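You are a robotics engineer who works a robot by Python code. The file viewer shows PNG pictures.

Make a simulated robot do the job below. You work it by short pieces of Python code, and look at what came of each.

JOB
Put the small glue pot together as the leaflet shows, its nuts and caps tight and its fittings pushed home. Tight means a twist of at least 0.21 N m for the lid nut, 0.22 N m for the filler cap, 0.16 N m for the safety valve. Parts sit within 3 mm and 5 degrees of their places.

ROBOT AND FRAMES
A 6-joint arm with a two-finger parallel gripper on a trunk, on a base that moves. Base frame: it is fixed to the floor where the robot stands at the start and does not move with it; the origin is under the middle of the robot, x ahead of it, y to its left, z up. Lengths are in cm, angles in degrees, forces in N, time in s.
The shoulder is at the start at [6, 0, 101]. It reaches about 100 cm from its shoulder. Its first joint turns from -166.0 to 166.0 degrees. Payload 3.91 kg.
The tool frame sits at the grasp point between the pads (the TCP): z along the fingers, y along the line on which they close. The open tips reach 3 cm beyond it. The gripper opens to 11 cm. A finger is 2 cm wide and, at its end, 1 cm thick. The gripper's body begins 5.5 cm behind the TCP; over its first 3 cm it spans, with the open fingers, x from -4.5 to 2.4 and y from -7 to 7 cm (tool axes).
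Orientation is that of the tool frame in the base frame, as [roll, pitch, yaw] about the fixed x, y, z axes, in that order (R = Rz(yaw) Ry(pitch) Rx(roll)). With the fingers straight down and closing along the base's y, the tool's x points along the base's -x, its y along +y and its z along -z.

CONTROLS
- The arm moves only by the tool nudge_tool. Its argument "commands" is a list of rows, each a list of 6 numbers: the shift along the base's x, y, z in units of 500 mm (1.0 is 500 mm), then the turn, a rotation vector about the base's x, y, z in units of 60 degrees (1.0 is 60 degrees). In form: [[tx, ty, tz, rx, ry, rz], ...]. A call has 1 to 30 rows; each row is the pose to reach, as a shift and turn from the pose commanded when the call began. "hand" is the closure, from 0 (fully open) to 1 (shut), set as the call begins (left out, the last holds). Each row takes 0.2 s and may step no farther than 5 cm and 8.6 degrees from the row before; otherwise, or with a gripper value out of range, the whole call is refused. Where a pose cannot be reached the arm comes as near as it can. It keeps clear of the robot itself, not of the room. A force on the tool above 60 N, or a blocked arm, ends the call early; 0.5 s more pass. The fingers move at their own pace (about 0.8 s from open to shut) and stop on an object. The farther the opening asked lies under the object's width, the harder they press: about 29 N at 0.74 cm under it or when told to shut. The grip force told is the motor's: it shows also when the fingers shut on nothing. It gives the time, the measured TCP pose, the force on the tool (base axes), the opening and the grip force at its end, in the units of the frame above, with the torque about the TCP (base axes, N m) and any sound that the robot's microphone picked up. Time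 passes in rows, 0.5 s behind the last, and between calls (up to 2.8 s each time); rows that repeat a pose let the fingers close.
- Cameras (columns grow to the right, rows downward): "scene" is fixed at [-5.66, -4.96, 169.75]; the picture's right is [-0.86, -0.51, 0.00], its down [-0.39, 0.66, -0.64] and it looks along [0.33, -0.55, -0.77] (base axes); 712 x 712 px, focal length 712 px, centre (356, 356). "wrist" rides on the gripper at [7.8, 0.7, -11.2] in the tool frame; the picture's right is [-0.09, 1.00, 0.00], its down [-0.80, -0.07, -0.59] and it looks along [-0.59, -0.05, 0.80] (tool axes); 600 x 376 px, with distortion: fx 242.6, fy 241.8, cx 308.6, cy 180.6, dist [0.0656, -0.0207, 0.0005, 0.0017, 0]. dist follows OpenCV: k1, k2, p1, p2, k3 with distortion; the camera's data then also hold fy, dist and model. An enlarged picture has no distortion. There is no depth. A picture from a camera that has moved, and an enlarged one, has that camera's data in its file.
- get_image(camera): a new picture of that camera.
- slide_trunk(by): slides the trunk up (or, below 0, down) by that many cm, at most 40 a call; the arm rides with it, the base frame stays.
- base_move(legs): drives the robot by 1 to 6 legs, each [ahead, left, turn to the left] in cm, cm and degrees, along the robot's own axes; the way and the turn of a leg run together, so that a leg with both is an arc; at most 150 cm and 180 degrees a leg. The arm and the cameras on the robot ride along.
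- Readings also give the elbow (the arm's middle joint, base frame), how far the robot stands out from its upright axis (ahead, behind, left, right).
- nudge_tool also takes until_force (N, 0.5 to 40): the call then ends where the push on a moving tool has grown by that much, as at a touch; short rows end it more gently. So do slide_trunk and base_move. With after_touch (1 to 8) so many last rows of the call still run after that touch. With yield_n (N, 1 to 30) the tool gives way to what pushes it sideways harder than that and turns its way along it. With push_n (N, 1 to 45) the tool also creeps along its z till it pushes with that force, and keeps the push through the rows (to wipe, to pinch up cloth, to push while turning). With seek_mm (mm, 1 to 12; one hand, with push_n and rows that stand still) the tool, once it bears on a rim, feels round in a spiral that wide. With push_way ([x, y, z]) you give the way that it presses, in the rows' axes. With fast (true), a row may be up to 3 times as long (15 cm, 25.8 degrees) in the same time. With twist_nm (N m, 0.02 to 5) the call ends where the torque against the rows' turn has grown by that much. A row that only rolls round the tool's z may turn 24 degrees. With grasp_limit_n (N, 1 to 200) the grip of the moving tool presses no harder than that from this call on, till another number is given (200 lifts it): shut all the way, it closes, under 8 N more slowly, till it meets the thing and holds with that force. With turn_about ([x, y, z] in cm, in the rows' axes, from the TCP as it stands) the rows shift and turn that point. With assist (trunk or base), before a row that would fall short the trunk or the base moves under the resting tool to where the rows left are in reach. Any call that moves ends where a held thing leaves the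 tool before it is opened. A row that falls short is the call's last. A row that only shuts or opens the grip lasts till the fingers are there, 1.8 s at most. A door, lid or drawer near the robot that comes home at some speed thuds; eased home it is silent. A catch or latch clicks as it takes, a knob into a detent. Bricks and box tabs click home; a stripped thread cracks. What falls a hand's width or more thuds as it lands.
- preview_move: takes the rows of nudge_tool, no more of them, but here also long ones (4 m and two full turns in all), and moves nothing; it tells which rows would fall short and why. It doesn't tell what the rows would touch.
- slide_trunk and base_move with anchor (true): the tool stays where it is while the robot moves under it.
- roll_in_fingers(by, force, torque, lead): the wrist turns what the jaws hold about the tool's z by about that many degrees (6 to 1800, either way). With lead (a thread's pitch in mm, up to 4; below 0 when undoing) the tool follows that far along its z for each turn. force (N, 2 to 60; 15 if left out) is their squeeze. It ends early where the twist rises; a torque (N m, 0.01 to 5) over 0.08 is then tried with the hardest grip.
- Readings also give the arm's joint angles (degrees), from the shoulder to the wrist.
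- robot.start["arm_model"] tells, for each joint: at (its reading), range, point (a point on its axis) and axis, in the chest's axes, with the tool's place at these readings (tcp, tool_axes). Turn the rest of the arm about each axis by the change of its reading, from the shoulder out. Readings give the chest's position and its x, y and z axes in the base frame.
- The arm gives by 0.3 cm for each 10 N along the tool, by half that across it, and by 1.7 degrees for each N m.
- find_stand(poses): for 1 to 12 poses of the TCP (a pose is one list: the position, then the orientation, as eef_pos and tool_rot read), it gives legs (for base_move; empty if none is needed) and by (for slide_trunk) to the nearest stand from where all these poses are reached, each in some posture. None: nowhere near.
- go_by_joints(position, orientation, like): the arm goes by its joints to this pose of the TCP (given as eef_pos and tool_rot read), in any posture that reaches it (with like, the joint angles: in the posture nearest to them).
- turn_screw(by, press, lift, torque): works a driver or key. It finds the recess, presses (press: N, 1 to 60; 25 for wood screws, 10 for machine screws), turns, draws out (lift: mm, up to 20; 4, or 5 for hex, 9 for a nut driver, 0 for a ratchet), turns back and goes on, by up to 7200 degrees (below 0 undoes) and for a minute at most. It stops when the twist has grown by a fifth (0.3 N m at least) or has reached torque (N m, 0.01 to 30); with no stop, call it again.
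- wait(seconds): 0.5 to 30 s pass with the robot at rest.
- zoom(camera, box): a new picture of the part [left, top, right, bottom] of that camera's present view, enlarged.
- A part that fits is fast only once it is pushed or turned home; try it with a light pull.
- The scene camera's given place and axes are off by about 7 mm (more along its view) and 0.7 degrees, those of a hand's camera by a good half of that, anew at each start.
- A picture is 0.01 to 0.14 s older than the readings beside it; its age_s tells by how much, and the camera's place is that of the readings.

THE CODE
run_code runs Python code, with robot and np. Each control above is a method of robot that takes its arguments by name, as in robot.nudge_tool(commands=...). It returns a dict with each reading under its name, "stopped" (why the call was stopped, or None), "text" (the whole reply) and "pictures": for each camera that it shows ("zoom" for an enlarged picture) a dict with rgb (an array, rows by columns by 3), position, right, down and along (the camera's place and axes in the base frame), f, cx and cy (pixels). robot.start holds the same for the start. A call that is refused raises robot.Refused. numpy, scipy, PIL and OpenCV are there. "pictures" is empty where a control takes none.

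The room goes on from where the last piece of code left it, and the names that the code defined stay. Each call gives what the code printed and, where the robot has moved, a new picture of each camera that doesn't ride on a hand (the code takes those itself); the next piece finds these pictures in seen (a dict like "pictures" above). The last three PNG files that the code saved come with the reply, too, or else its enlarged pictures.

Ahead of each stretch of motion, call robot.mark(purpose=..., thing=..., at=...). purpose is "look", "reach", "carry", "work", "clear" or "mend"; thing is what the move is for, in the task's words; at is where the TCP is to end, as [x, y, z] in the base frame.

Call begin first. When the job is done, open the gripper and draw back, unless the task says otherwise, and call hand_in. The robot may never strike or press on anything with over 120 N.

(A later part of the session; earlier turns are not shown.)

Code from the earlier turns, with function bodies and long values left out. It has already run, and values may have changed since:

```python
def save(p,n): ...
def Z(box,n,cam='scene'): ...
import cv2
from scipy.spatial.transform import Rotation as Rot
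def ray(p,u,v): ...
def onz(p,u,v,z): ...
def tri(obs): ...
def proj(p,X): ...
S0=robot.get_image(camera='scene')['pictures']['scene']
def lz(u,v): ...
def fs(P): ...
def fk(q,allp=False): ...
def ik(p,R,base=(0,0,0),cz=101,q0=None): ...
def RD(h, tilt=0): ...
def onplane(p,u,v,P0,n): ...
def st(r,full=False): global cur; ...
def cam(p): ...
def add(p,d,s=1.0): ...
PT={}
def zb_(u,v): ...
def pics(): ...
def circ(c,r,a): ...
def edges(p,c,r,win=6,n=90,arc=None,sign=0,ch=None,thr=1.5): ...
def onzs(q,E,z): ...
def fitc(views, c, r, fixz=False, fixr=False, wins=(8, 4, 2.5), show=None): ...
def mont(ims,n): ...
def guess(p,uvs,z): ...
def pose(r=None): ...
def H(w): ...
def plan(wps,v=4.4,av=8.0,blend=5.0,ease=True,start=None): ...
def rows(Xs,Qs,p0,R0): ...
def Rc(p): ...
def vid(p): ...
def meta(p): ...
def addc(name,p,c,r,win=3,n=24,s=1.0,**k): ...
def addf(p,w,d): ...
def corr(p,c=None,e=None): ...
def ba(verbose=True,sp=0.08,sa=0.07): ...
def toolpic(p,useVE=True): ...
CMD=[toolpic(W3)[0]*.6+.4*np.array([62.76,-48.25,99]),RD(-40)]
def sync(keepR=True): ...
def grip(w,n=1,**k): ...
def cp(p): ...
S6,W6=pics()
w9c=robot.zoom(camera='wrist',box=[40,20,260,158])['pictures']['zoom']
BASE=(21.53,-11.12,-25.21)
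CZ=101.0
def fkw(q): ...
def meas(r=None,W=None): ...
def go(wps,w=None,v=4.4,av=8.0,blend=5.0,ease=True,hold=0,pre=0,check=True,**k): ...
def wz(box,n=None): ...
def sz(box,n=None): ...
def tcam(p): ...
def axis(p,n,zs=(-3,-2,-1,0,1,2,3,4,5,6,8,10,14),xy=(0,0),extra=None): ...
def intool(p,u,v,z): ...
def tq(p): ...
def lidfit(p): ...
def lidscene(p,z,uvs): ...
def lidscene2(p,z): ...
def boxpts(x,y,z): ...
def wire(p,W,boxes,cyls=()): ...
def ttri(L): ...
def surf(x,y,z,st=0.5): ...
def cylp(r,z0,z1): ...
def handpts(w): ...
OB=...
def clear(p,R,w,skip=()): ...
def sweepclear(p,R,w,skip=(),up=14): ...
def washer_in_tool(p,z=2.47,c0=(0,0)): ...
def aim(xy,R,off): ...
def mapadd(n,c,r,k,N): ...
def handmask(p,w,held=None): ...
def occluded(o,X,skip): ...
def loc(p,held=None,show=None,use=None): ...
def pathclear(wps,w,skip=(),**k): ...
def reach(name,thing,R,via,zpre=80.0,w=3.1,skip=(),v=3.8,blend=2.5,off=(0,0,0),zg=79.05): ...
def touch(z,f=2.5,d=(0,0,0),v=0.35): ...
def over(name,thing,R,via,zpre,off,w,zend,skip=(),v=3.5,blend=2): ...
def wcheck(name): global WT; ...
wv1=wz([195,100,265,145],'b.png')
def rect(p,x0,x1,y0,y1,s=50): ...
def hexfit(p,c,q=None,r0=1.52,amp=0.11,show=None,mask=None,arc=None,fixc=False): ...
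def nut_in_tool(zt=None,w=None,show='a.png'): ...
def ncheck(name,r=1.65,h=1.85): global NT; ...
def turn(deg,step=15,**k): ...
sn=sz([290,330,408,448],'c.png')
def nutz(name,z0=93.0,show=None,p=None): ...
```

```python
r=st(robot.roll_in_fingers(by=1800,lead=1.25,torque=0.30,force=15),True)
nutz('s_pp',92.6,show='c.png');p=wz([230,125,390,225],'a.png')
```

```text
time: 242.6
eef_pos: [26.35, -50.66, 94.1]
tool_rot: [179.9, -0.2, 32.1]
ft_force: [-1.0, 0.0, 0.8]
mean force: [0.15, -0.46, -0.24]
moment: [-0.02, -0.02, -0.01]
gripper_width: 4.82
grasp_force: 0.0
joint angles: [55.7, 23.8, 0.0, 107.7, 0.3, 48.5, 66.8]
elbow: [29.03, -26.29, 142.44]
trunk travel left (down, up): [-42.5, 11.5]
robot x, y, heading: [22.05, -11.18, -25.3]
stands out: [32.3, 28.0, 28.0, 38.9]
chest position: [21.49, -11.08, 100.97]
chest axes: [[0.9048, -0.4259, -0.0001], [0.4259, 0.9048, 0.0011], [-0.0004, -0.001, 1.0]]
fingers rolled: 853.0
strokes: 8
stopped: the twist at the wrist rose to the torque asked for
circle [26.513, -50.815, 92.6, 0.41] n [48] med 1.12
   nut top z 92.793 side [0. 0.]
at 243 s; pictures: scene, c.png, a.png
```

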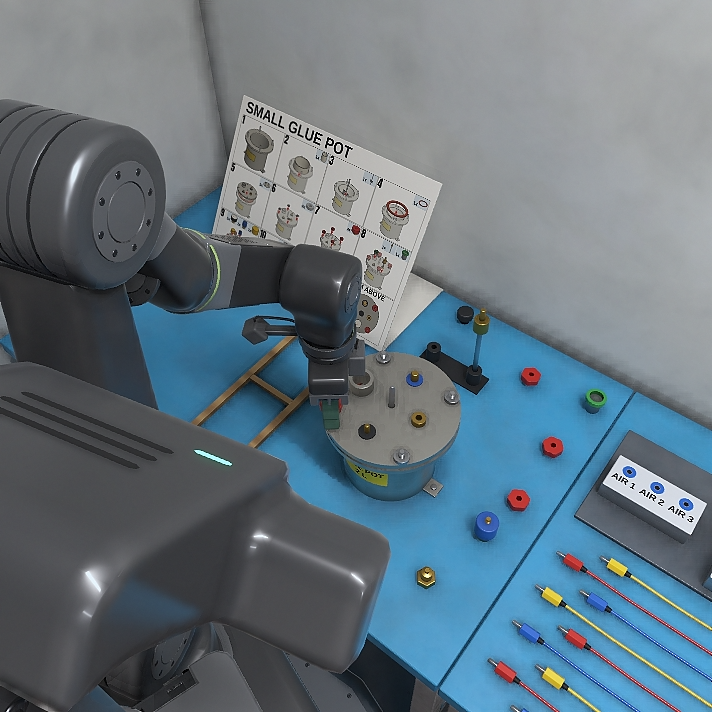

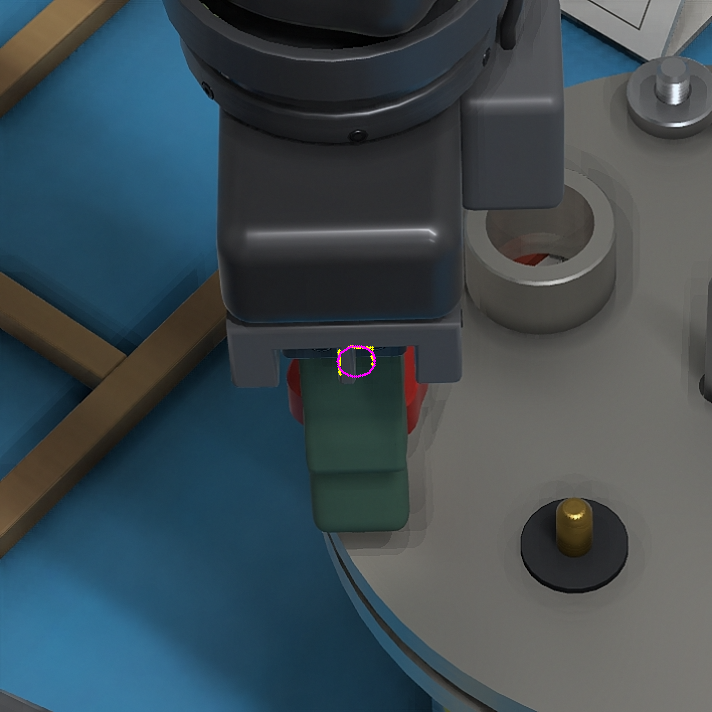

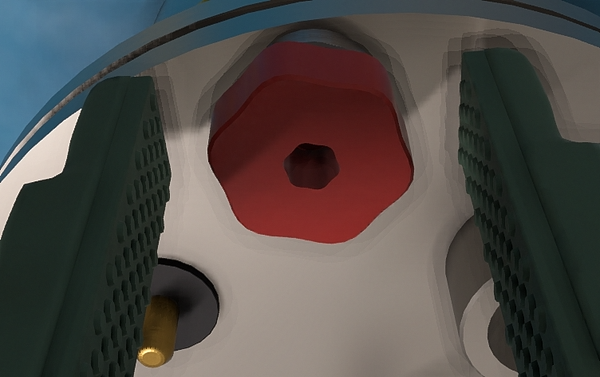

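```python
CMD[:]=[np.r_[CMD[0][:2],meas()[2]],RD(32.1-180)]
p=wz([110,0,510,251]);tp,Rt,q=loc(p,[(1.7,1.3,3.3,0)]);pz=wz([230,125,390,225]);q2=dict(q);q2.update(f=pz['f'],cx=pz['cx'],cy=pz['cy'])
print([ (z,onz(q2,311.5,166,z)-PT['s_pp']) for z in (92.5,92.6,92.7)])
robot.mark(purpose='work',thing='lid nut: check the twist',at=list(CMD[0]))
grip(0,grasp_limit_n=200)
pa=wz([230,125,390,225])
r=turn(16,step=1.0,twist_nm=0.27);print(r['text'])
pb=wz([230,125,390,225]);mont([pa,pb],'a.png')
```

```text
loc [ 26.42 -50.72  94.12] rot [-0.   -0.01  0.  ] vs meas [ 0.05 -0.05 -0.  ] {'lid': 27, 'black': 16} med 0.011
[(92.5, array([-0.09, -0.07,  0.79])), (92.6, array([-0.03, -0.04,  0.89])), (92.7, array([ 0.02, -0.01,  0.99]))]
t 243.6 pos [26.38, -50.64, 94.1] rot [180.0, -0.2, 32.1] F [-2.2, 0.5, 0.2] M [-0.04, 0.04, -0.02] w 2.99 g 29.2 stop None
t 244.5 pos [26.38, -50.64, 94.1] rot [179.9, -0.2, 31.5] F [1.3, -3.0, -0.2] M [-0.04, 0.03, -0.07] w 2.99 g 29.4 stop stopped in row 3: the torque grew by the amount asked; the commanded pose is now the measured one
   turned 0.6 q7 67.4 dz 0.001 meas [ 26.33 -50.7   94.13] ['stopped in row 3: the torque grew by the amount asked; the commanded pose is now the measured one']
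time: 244.5
eef_pos: [26.38, -50.64, 94.1]
tool_rot: [179.9, -0.2, 31.5]
ft_force: [1.3, -3.0, -0.2]
moment: [-0.04, 0.03, -0.07]
gripper_width: 2.99
grasp_force: 29.4
joint angles: [55.6, 23.7, 0.0, 107.7, 0.4, 48.5, 67.4]
elbow: [28.87, -26.42, 142.49]
joints allow a turn about the tool's z of: [100.0, -240.0]
trunk travel left (down, up): [-42.5, 11.5]
robot x, y, heading: [22.05, -11.19, -25.3]
stands out: [32.3, 28.0, 28.0, 38.9]
chest position: [21.5, -11.11, 100.96]
chest axes: [[0.9048, -0.4259, -0.0002], [0.4259, 0.9048, 0.0012], [-0.0004, -0.0012, 1.0]]
stopped in row 3: the torque grew by the amount asked; the commanded pose is now the measured one
at 245 s; pictures: scene, a.png
```

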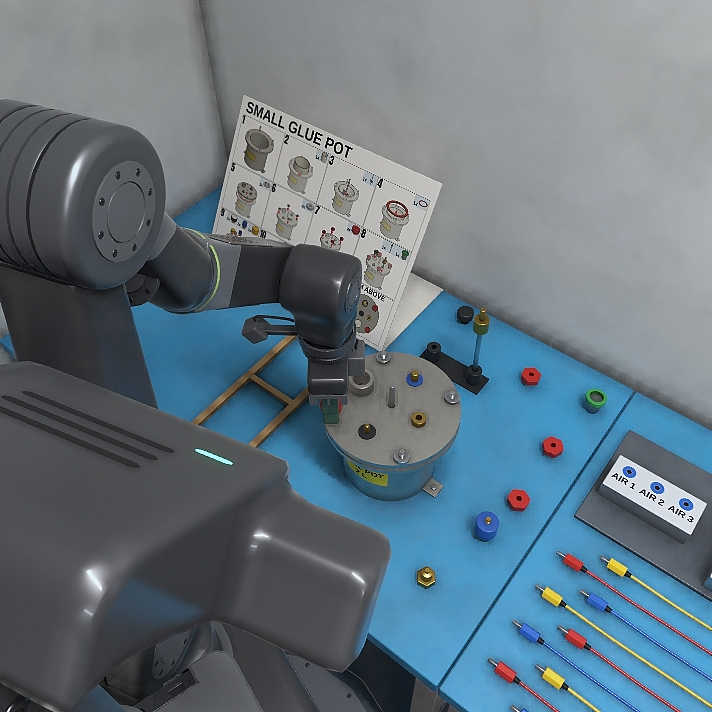

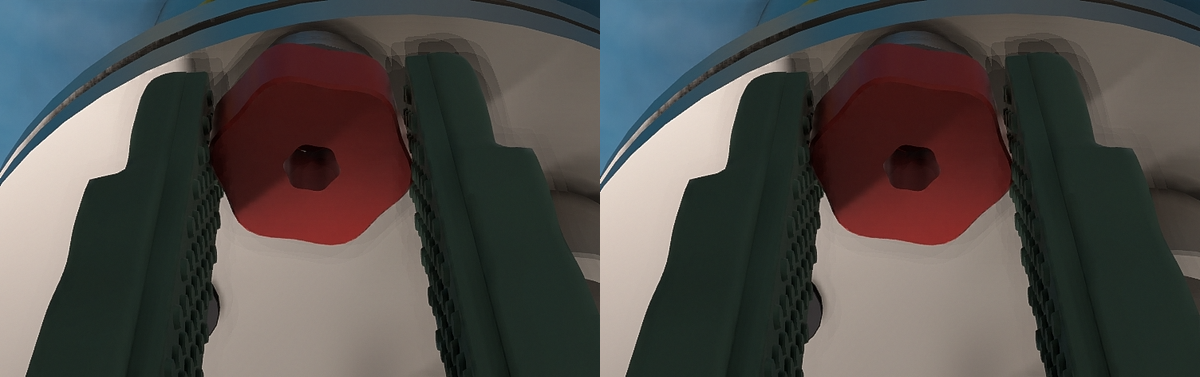

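```python
print(tri([(corr(S0),600,490),(corr(W6),163,157)]),tri([(corr(S0),618,457),(corr(W6),177,184)]))
sr=sz([410,480,528,598],'a.png');sg=sz([536,340,654,458],'b.png');w6r=None
save(dict(rgb=cv2.resize(W6['rgb'][0:300,0:300],None,fx=3,fy=3,interpolation=cv2.INTER_CUBIC)),'c.png')
```

```text
(array([ -9.36, -65.03,  79.45]), [0.3609231402659306, 0.36092314026592986]) (array([ -9.79, -70.99,  80.02]), [0.1693619329768214, 0.1693619329768128])
at 245 s; pictures: a.png, b.png, c.png
```

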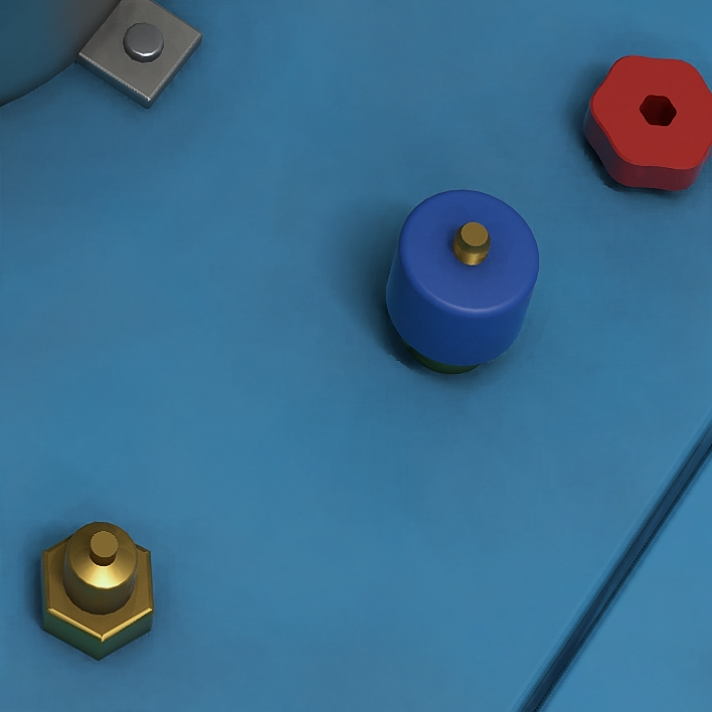

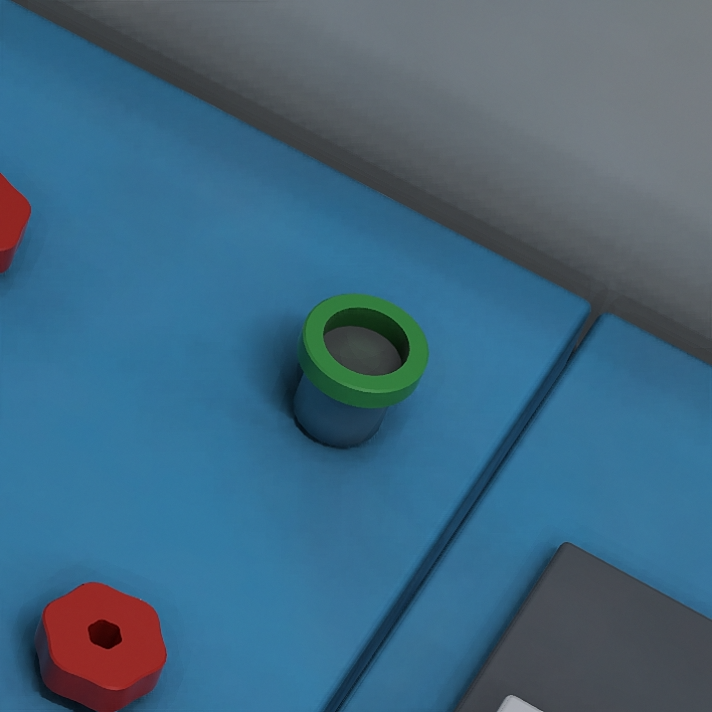

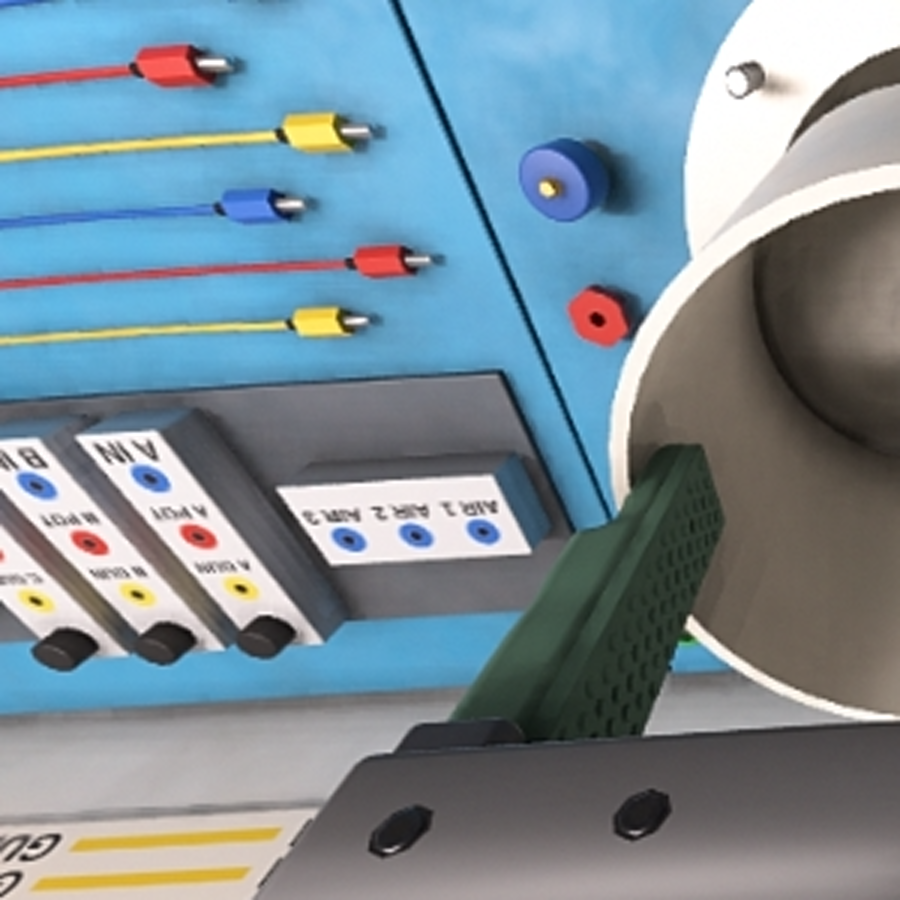

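```python
for n,ob in dict(regtop=[(sr,474,235),(W6,182.5,62.5)],valvetop=[(sr,104,545),(wv1,237,265)],strtop=[(sg,366,342),(w9c,117,181)]).items():
    X,e_=tri([(corr(p),u,v) for p,u,v in ob]);PT[n]=X;print(n,X,e_)
OB['reg']=(PT['regtop'][:2],1.7,76,PT['regtop'][2]);OB['valve']=(PT['valvetop'][:2],1.5,76,PT['valvetop'][2]);OB['strainer']=(PT['strtop'][:2],1.7,76,PT['strtop'][2]);OB['air']=(np.array([-12.5,-68]),4.5,76,80.2)
del OB['nutA'];OB['studpp']=(PT['s_pp'][:2],1.6,90,92.7)
CMD[0][:2]=np.array([26.29,-50.67])
robot.mark(purpose='clear',thing='lid nut',at=[26.3,-50.7,98])
grip(4.3)
R=RD(1.3);c=CMD[0].copy();ERR=np.array([0.02,0.0,0])
print(sweepclear(np.r_[PT['nutC'][:2],79.3],R,4.3,skip=('nutC',)))
reach('nutC','lid nut',R,lambda T:[(c+[0,0,6.5],RD(-135)),([9,-62,99.5],RD(-60)),([T[0],T[1],89],RD(-3))],skip=('studpp','nutC'),blend=[2,6,3],v=4,zpre=82.3,w=4.3,zg=79.3)
def nutpre(n):
    wn=wz([230,80,390,180]);ims=[wn['rgb']];q=tq(wn);m=meas()
    xy,ph=hexfit(wn,np.r_[CMD[0][:2],77.9+CMD[0][2]-m[2]],q=q,show=ims,mask=handmask(wn,4.3));mont(ims,'a.png');d=np.r_[xy-CMD[0][:2],0];print('offset',d);return d
d=nutpre('nutC')
```

```text
regtop [  2.44 -51.72  80.9 ] [0.053590560656983324, 0.053590560656968544]
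valvetop [  6.47 -41.77  79.38] [0.05686375733497856, 0.05686375733497021]
strtop [ -3.51 -80.32  79.21] [0.08731970910428774, 0.08731970910429004]
t 245.5 pos [26.34, -50.55, 94.17] rot [-180.0, -0.4, 31.9] F [0.0, 0.4, -0.7] M [0.03, -0.03, -0.03] w 4.32 g 0.1 stop None
(5.33, 'nutD')
clearance ((1.67, 'neck'), 0)
t 250.2 pos [-0.76, -69.62, 82.07] rot [179.6, -0.2, -178.4] F [-0.3, -0.9, 0.3] M [0.0, -0.04, -0.01] w 4.32 g 0.0 stop None
   cmd [ -0.83 -69.44  82.3 ] meas [ -0.85 -69.61  82.05] err [-0.02 -0.17 -0.25] [0.39 0.21 0.3 ]
hex [ -0.88 -69.51] lobe at 1.1 r 1.499 0.074
offset [-0.05 -0.07  0.  ]
at 250 s; pictures: scene, a.png
```

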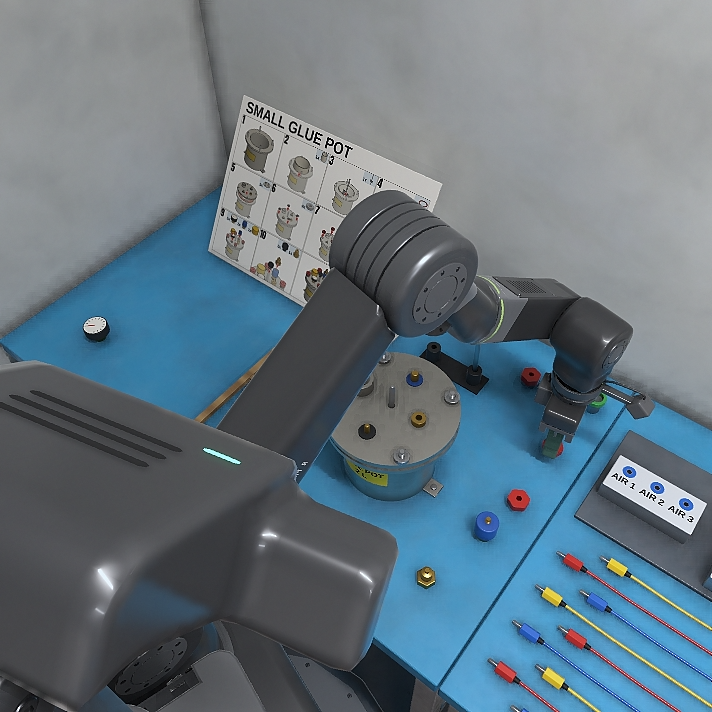

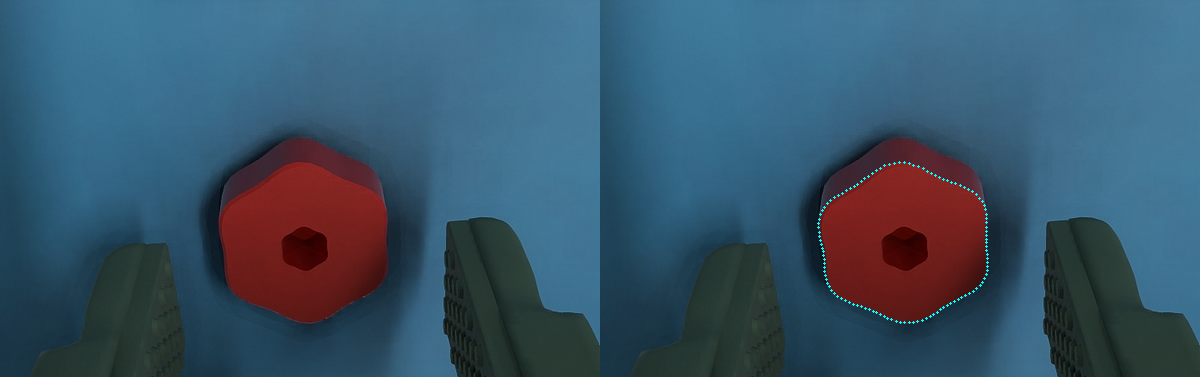

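```python
def resync(f=0.6,fp=0.0):
    da=Rot.from_matrix(pose()[1]@CMD[1].T).as_rotvec();CMD[1]=Rot.from_rotvec(f*da).as_matrix()@CMD[1]
    if fp: CMD[0]=CMD[0]+fp*(meas()-CMD[0])
resync();CMD[0][2]-=0.12
c=CMD[0]+d*0.7
go([(np.r_[c[:2],81],R),(np.r_[c[:2],79.3],R)],v=1.3,blend=.4)
NT=nut_in_tool();print(NT)
```

```text
t 251.4 pos [-0.82, -69.49, 79.43] rot [-179.8, 0.3, -178.3] F [-0.1, 0.2, 0.7] M [-0.01, 0.04, 0.0] w 4.32 g 0.0 stop None
   cmd [ -0.86 -69.49  79.3 ] meas [ -0.89 -69.57  79.38] err [-0.03 -0.08  0.08] [-0.19 -0.31  0.4 ]
circle [-0.98, -69.432, 77.82, 0.411] n [90] med 0.89
[0.12 0.06 1.48]
at 251 s; pictures: scene, a.png
```

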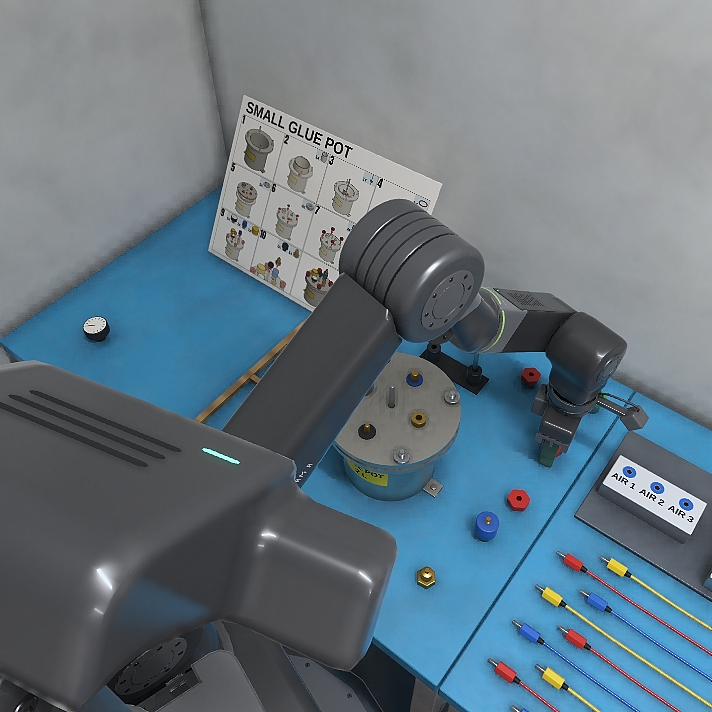

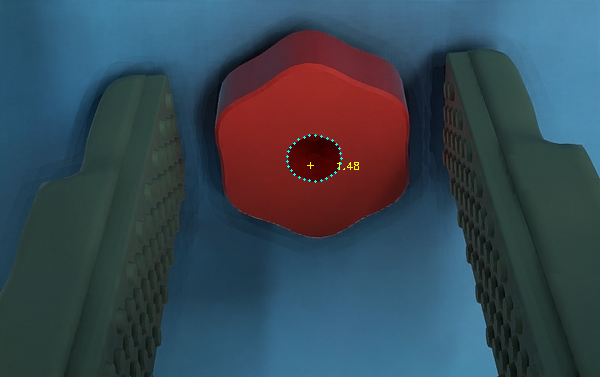

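```python
resync(0.45)
go([CMD[0]+[-0.06,0,0]],w=0,hold=1)
NT=nut_in_tool(NT[2]);print(NT);del OB['nutC']
R=RD(66);c=CMD[0].copy();ERR=np.array([0.1,-0.06,0]);R0=CMD[1].copy()
print(ik(np.r_[PT['s_mm'][:2],95],R,BASE,CZ))
over('s_mm','lid nut',R,lambda T:[(c+[0.5,0.3,12],RD(25)),([T[0]-5,T[1]-3,99],RD(55)),([T[0],T[1],98.5],R)],95.7,NT,3.1,94.5,blend=[4,3,1.5],v=3.3)
e=ncheck('s_mm')
```

```text
t 252.6 pos [-0.8, -69.43, 79.52] rot [-179.7, -0.2, -178.4] F [-0.4, 0.2, 1.7] M [0.01, 0.05, 0.01] w 3.11 g 29.2 stop None
   cmd [ -0.92 -69.49  79.3 ] meas [ -0.91 -69.42  79.49] err [0.01 0.07 0.19] [-0.22  0.33  0.12]
circle [-1.02, -69.481, 77.82, 0.413] n [90] med 0.9
[0.1  0.01 1.48]
(array([  73.31,   35.52,    0.  ,   86.74,   -0.  ,   57.78, -164.52]), np.float64(2.486258695041487e-14))
clearance ((1.44, 'studmm'), 11)
t 255.4 pos [13.41, -60.51, 95.77] rot [-179.8, -0.1, -114.1] F [0.0, -0.2, -0.6] M [0.01, 0.01, -0.02] w 3.11 g 28.7 stop None
   cmd [ 13.25 -60.64  95.7 ] meas [ 13.39 -60.53  95.79] err [0.13 0.11 0.09] [-0.17 -0.14 -0.1 ]
circle [13.203, -60.718, 94.22, 0.403] n [90] med 0.86
loc [ 13.36 -60.61  95.72] rot [-0.01 -0.01  0.01] vs meas [-0.03 -0.09 -0.07] {'lid': 44, 'boss': 28, 'blue': 21} med 0.012
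nut in tool [0.09 0.01 1.48] nut bottom-stud [0.02 0.08 0.67]
at 255 s; pictures: scene, a.png, b.png
```

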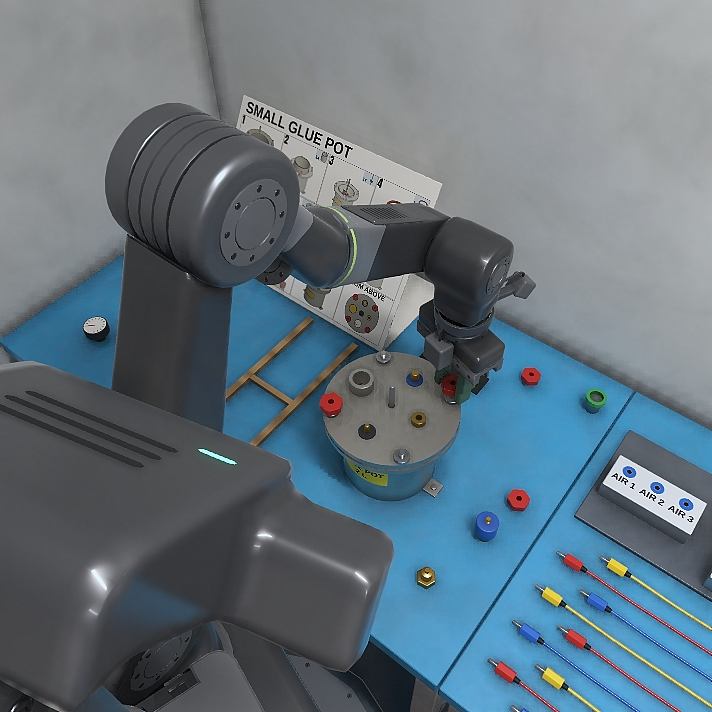

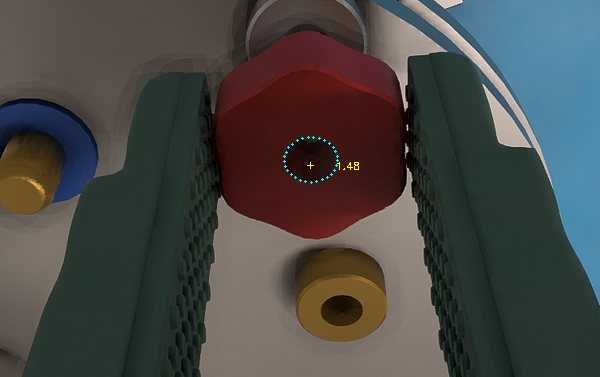

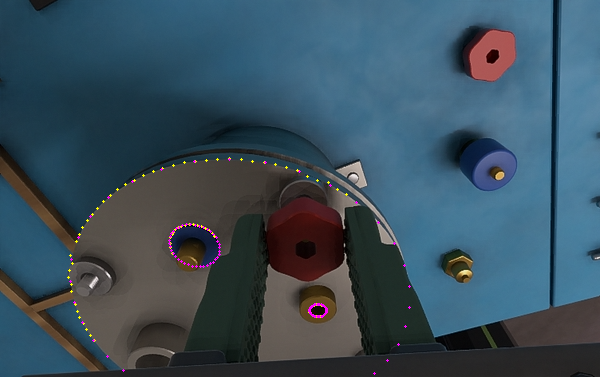

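```python
touch(93.9,f=4,v=.3,d=(-0.02,-0.08,0))
e=ncheck('s_mm')
```

```text
t 257.2 pos [13.21, -60.54, 94.77] rot [-179.8, -0.2, -114.1] F [-1.6, 0.9, -1.0] M [0.0, 0.02, 0.03] w 3.11 g 28.6 stop stopped in row 7: the force on the tool changed by as much as was asked; the commanded pose now lies on the row's line, as far along as the tool got
   cmd [ 13.23 -60.72  94.71] meas [ 13.21 -60.7   94.71] err [-0.02  0.02  0.  ] [-0.26 -0.1  -0.1 ]
circle [13.175, -60.809, 93.226, 0.401] n [90] med 0.79
loc [ 13.27 -60.78  94.64] rot [-0.01 -0.01  0.  ] vs meas [ 0.06 -0.08 -0.06] {'lid': 37, 'boss': 21, 'blue': 15} med 0.011
nut in tool [0.11 0.01 1.48] nut bottom-stud [-0.08 -0.1  -0.41]
at 257 s; pictures: scene, a.png, b.png
```

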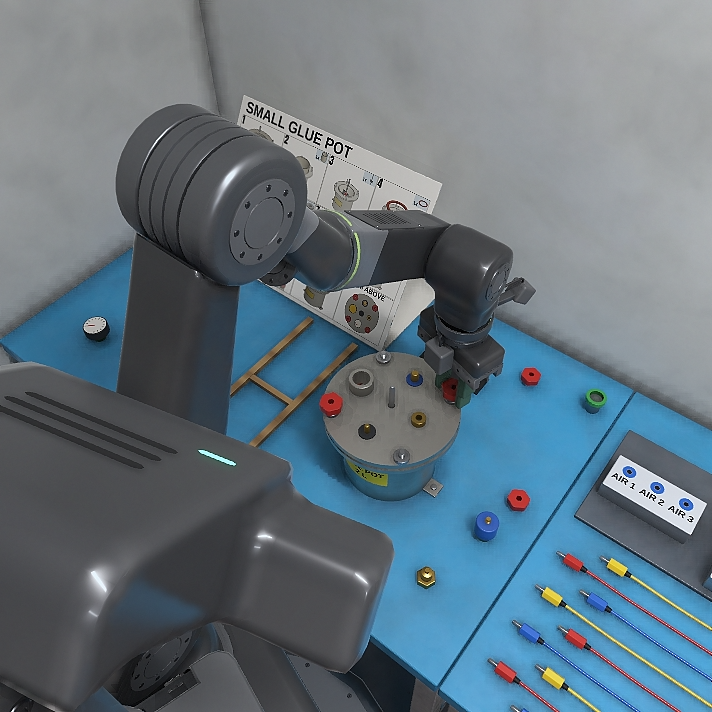

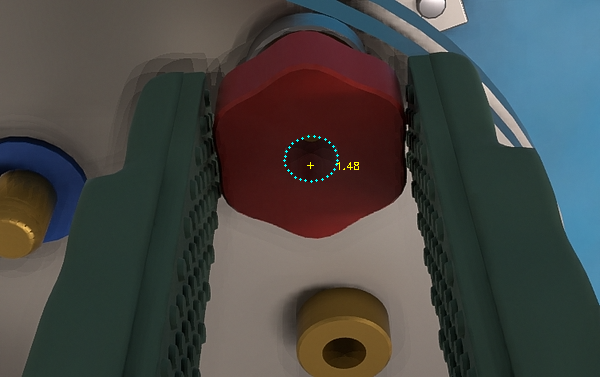

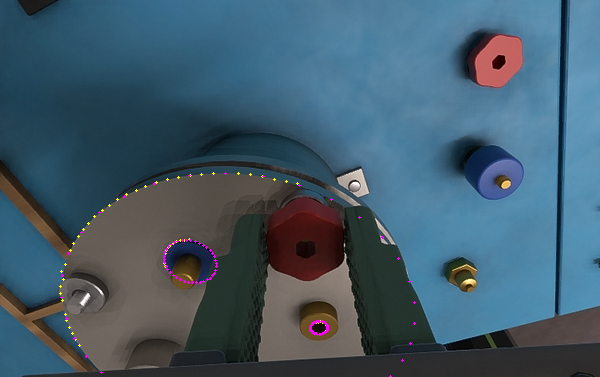

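```python
def rewind(deg,w,step=24):
    n=int(np.ceil(abs(deg)/step));a=np.r_[0,np.arange(1,n+1)*deg/n]
    r=robot.nudge_tool(commands=[[0,0,0,0,0,x/60] for x in a],hand=H(w));st(r)
    CMD[1]=Rot.from_euler('z',deg,degrees=True).as_matrix()@CMD[1]
    assert r['stopped'] is None
def q7(): return cur['joint angles'][6]
robot.mark(purpose='work',thing='lid nut: screw it down',at=[13.25,-60.75,94.3])
z0=nutz('s_mm',93.08)
r=turn(167-q7(),step=20,push_n=4,twist_nm=0.15);z1=nutz('s_mm',92.97,show='c.png')
if r['stopped'] is None and z0-z1>0.06:
    rewind(q7()+166,4.1);grip(0)
    r=turn(167-q7(),step=24,twist_nm=0.15);z2=nutz('s_mm',92.85,show='c.png')
p=wz([230,125,390,225],'a.png')
```

```text
circle [13.274, -60.805, 93.08, 0.41] n [90] med 0.69
   nut top z 93.096 side [-0.03 -0.01]
t 261.1 pos [13.22, -60.66, 94.55] rot [180.0, -0.2, -85.6] F [-2.0, 0.3, 3.4] M [-0.01, 0.03, 0.03] w 3.11 g 29.0 stop None
   turned 331.6 q7 167.1 dz -0.199 meas [ 13.17 -60.75  94.51] []
circle [13.271, -60.801, 92.97, 0.41] n [90] med 0.57
   nut top z 92.98 side [-0.03 -0.01]
t 265.4 pos [13.4, -60.61, 94.47] rot [179.7, -0.3, -112.2] F [0.6, 0.0, -0.8] M [0.03, -0.02, -0.03] w 4.09 g 0.0 stop None
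t 265.9 pos [13.13, -60.66, 94.4] rot [-179.7, -0.3, -112.2] F [-0.9, 1.6, -0.3] M [0.01, 0.01, 0.02] w 3.06 g 28.9 stop None
t 269.2 pos [13.08, -60.64, 94.37] rot [-179.6, -0.1, -86.4] F [-2.8, 2.3, -0.9] M [-0.06, -0.01, 0.02] w 3.06 g 29.0 stop None
   turned 333.9 q7 167.4 dz -0.09 meas [ 13.11 -60.64  94.33] []
circle [13.28, -60.802, 92.85, 0.41] n [90] med 0.61
   nut top z 92.864 side [-0.02 -0.01]
at 269 s; pictures: scene, c.png, a.png
```

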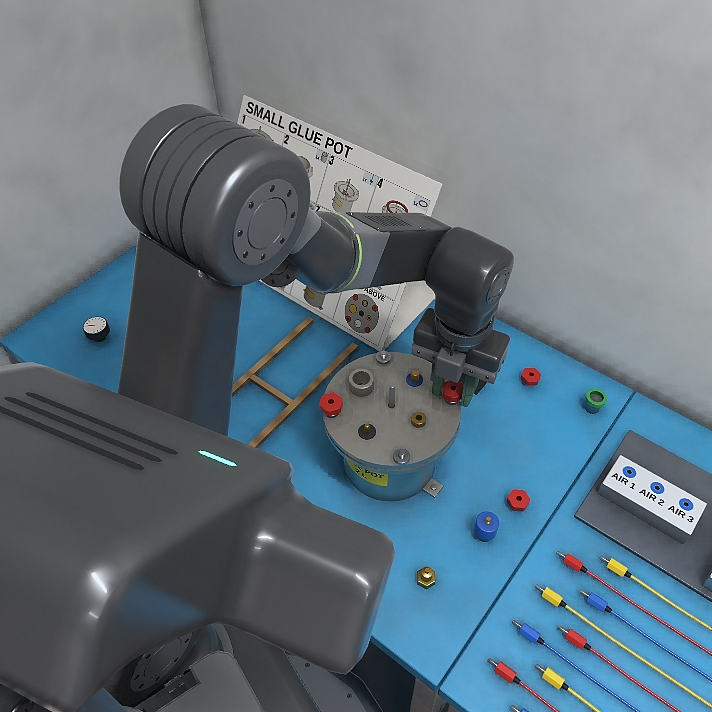

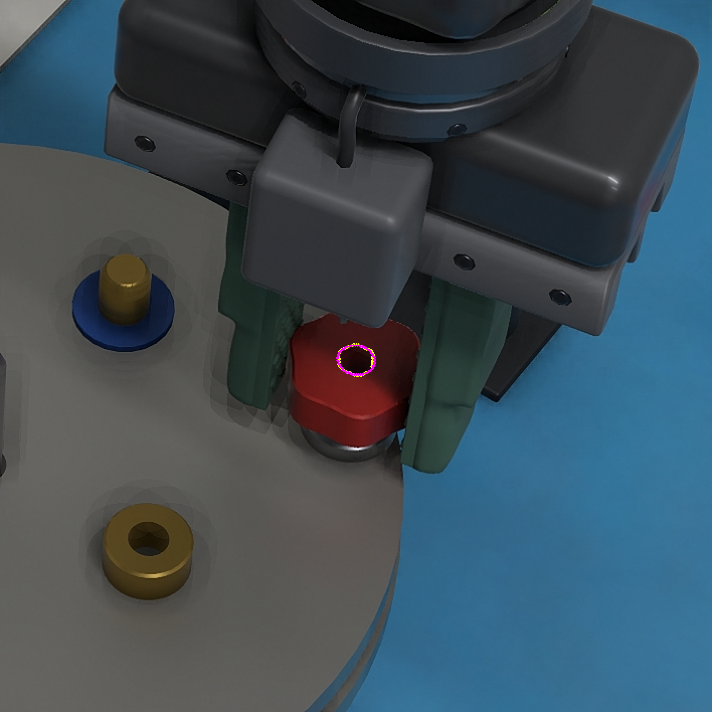

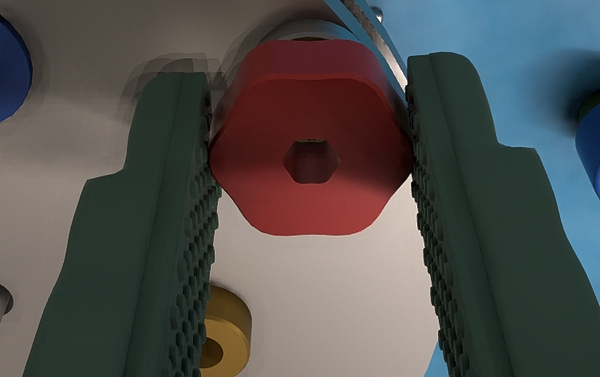

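```python
zt=nutz('s_pp',92.67);print('left deg',(z2-zt)/0.125*360)
rewind(q7()+166,4.1);grip(0)
r=turn(167-q7(),step=22,twist_nm=0.15);z3=nutz('s_mm',92.75,show='c.png');print('left deg',(z3-zt)/0.125*360)
```

```text
circle [26.442, -50.727, 92.67, 0.41] n [90] med 0.56
   nut top z 92.707 side [-0. -0.]
left deg 452.19455707851466
t 273.4 pos [13.26, -60.88, 94.45] rot [-179.8, -0.5, -112.4] F [-0.5, 0.3, 0.1] M [0.0, -0.02, 0.02] w 4.05 g 0.1 stop None
t 274.1 pos [13.24, -60.9, 94.4] rot [-179.7, -0.3, -112.2] F [-0.3, 0.3, -0.1] M [0.01, 0.08, 0.01] w 3.05 g 29.6 stop None
t 277.8 pos [13.19, -60.8, 94.36] rot [179.9, -0.3, -85.9] F [-3.5, -3.0, -0.2] M [0.01, 0.04, 0.02] w 3.05 g 28.7 stop None
   turned 333.6 q7 167.4 dz -0.049 meas [ 13.18 -60.83  94.33] []
circle [13.268, -60.794, 92.75, 0.41] n [90] med 0.55
   nut top z 92.749 side [-0.03 -0.01]
left deg 120.23681454264533
at 278 s; pictures: scene, c.png
```

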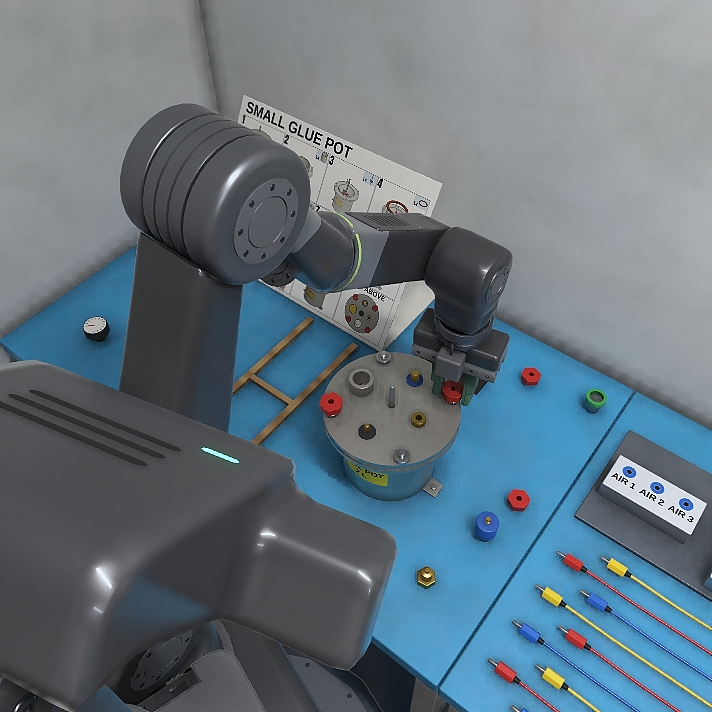

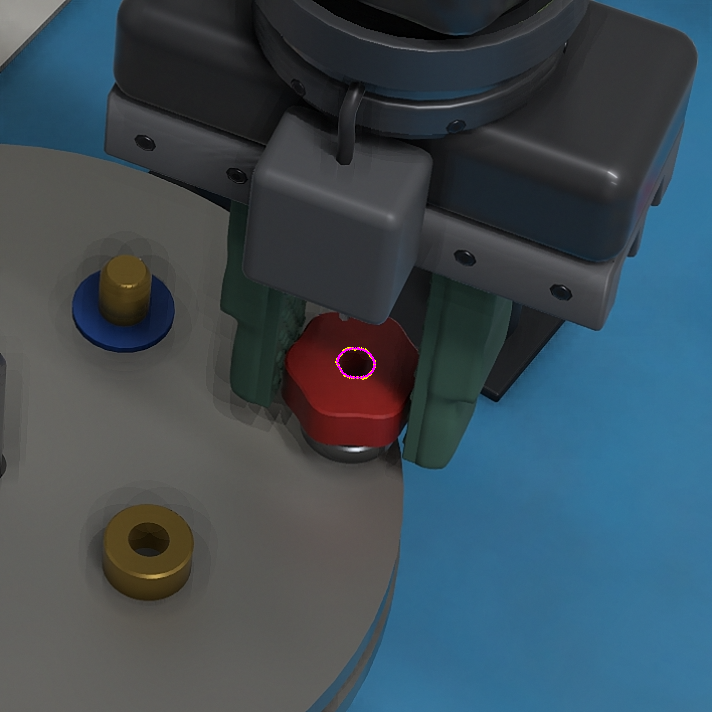

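```python
rewind(220,4.1);grip(0)
r=turn(170,step=6,twist_nm=0.10);z4=nutz('s_mm',92.7)
```

```text
t 281.2 pos [13.21, -60.56, 94.29] rot [-179.9, -0.2, 134.5] F [0.2, -0.1, -0.3] M [-0.02, 0.01, 0.01] w 4.07 g 0.0 stop None
t 282.0 pos [13.31, -60.68, 94.44] rot [-180.0, -0.3, 134.6] F [-1.2, -3.3, 0.5] M [0.01, 0.03, 0.05] w 3.0 g 29.3 stop None
t 286.3 pos [13.28, -60.69, 94.42] rot [179.9, -0.4, 67.8] F [-1.8, 0.9, 0.1] M [-0.09, 0.01, -0.12] w 3.0 g 29.1 stop stopped in row 12: the torque grew by the amount asked; the commanded pose is now the measured one
   turned 66.2 q7 13.4 dz 0.0 meas [ 13.2  -60.78  94.38] ['stopped in row 12: the torque grew by the amount asked; the commanded pose is now the measured one']
circle [13.274, -60.812, 92.7, 0.41] n [90] med 0.55
   nut top z 92.725 side [-0.03 -0.01]
at 286 s; pictures: scene, 523_zoom.png
```

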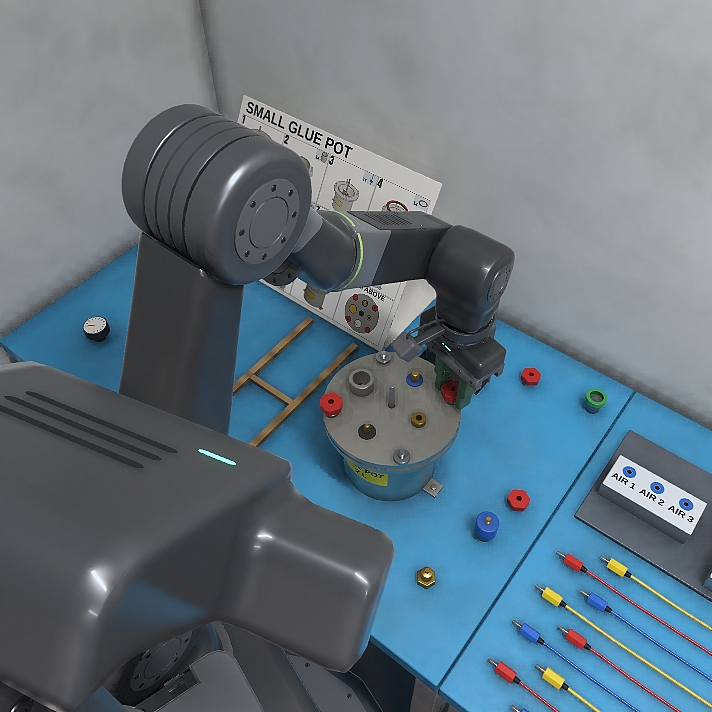

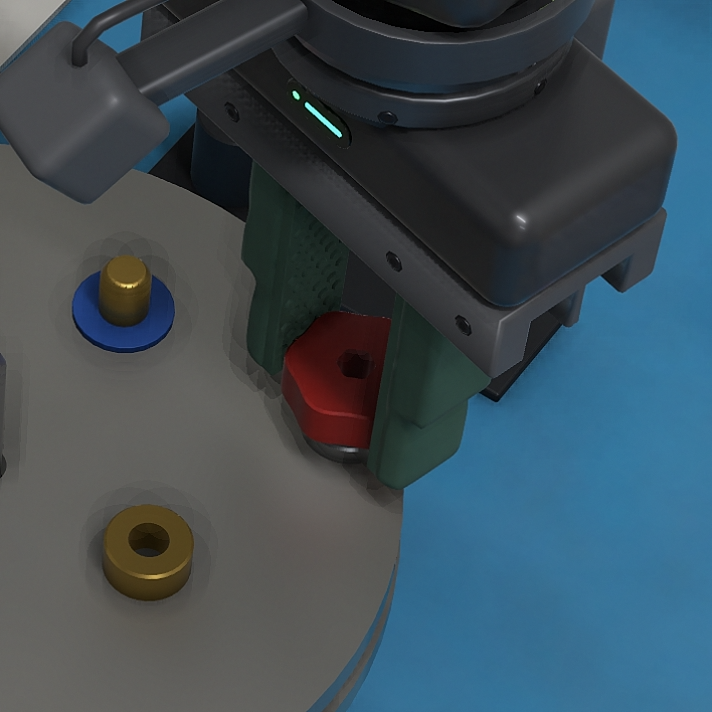

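```python
r=turn(12,step=1.5,twist_nm=0.36);print(r['moment'])
```

```text
t 288.2 pos [13.27, -60.69, 94.42] rot [179.9, -0.4, 56.6] F [0.4, 1.0, 1.3] M [-0.01, 0.02, 0.25] w 3.0 g 28.9 stop None
   turned 11.2 q7 24.6 dz -0.035 meas [ 13.21 -60.8   94.35] []
[-0.01, 0.02, 0.25]
at 288 s; pictures: scene
```

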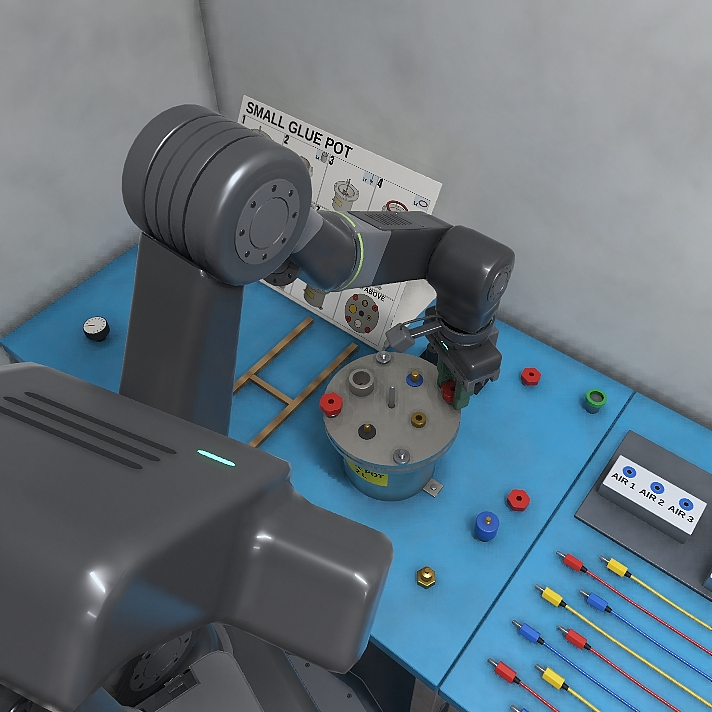

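```python
r=turn(5,step=1.25);print(r['moment']);nutz('s_mm',92.7,show='c.png')
```

```text
t 289.2 pos [13.27, -60.69, 94.42] rot [179.9, -0.4, 52.0] F [-2.2, 1.2, -0.4] M [-0.06, -0.03, 0.12] w 3.0 g 28.5 stop None
   turned 4.7 q7 29.3 dz 0.036 meas [ 13.24 -60.77  94.38] []
[-0.06, -0.03, 0.12]
circle [13.259, -60.818, 92.7, 0.41] n [57] med 0.49
   nut top z 92.725 side [-0.05 -0.02]
at 289 s; pictures: scene, c.png
```

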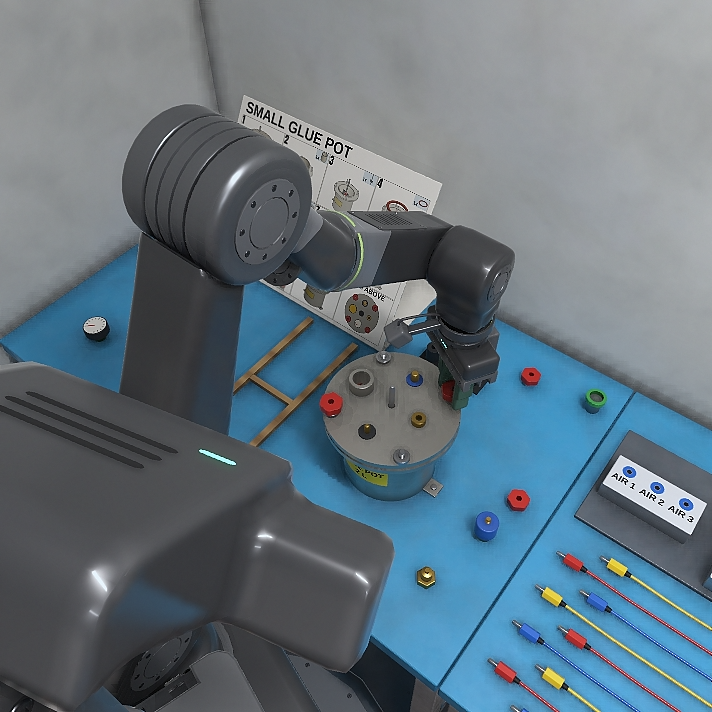

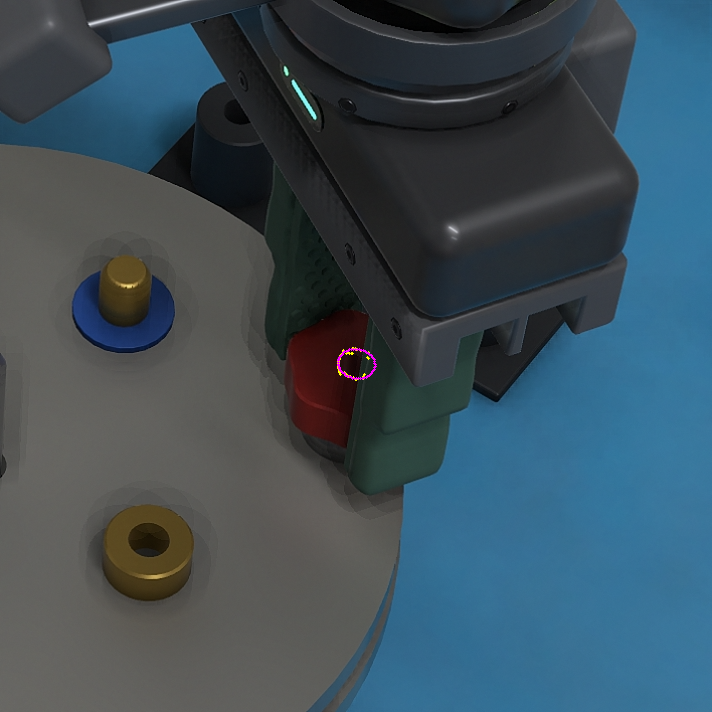

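```python
pa=wz([230,125,390,225])
r=turn(20,step=1.0,twist_nm=0.19);print(r['moment'])
pb=wz([230,125,390,225]);mont([pa,pb],'a.png')
```

```text
t 294.2 pos [13.2, -60.81, 94.33] rot [-180.0, -0.5, 40.8] F [-0.1, 2.2, -0.3] M [-0.04, 0.13, 0.09] w 2.99 g 28.6 stop stopped in row 12: the torque grew by the amount asked; the commanded pose is now the measured one
   turned 11.1 q7 40.4 dz -0.108 meas [ 13.17 -60.8   94.28] ['stopped in row 12: the torque grew by the amount asked; the commanded pose is now the measured one']
[-0.04, 0.13, 0.09]
at 294 s; pictures: scene, a.png
```

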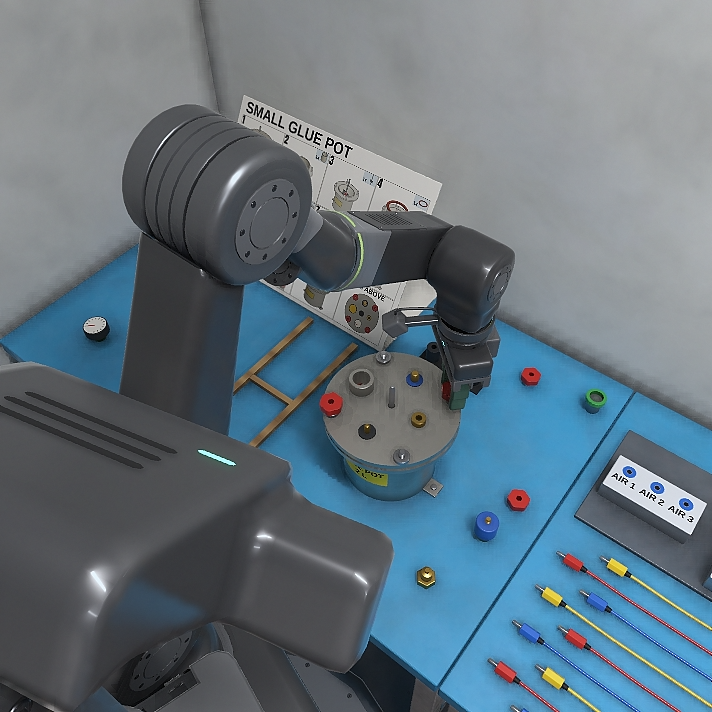

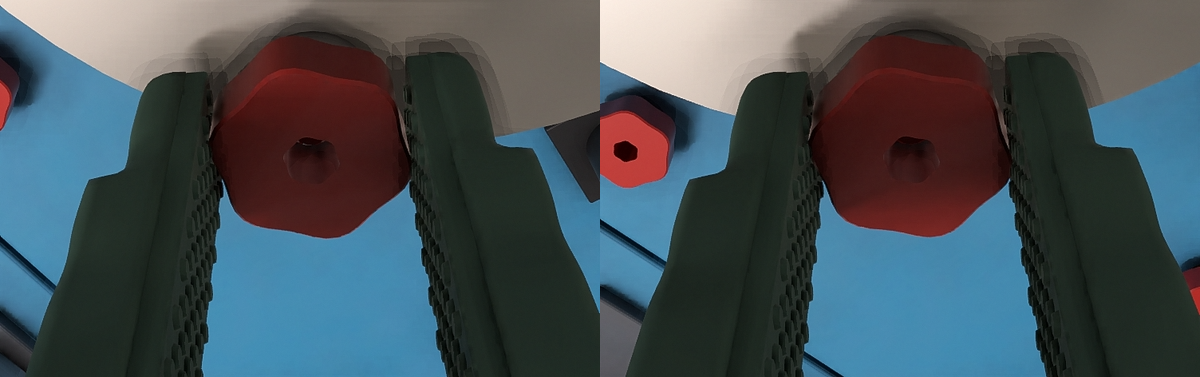

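```python
r=turn(10,step=1.0,twist_nm=0.21);print(r['moment'])
```

```text
t 295.3 pos [13.19, -60.81, 94.33] rot [180.0, -0.5, 39.7] F [-0.2, -2.5, 0.3] M [-0.03, 0.06, -0.25] w 2.99 g 29.5 stop stopped in row 4: the torque grew by the amount asked; the commanded pose is now the measured one
   turned 1.0 q7 41.4 dz 0.038 meas [ 13.16 -60.84  94.31] ['stopped in row 4: the torque grew by the amount asked; the commanded pose is now the measured one']
[-0.03, 0.06, -0.25]
at 295 s; pictures: scene
```

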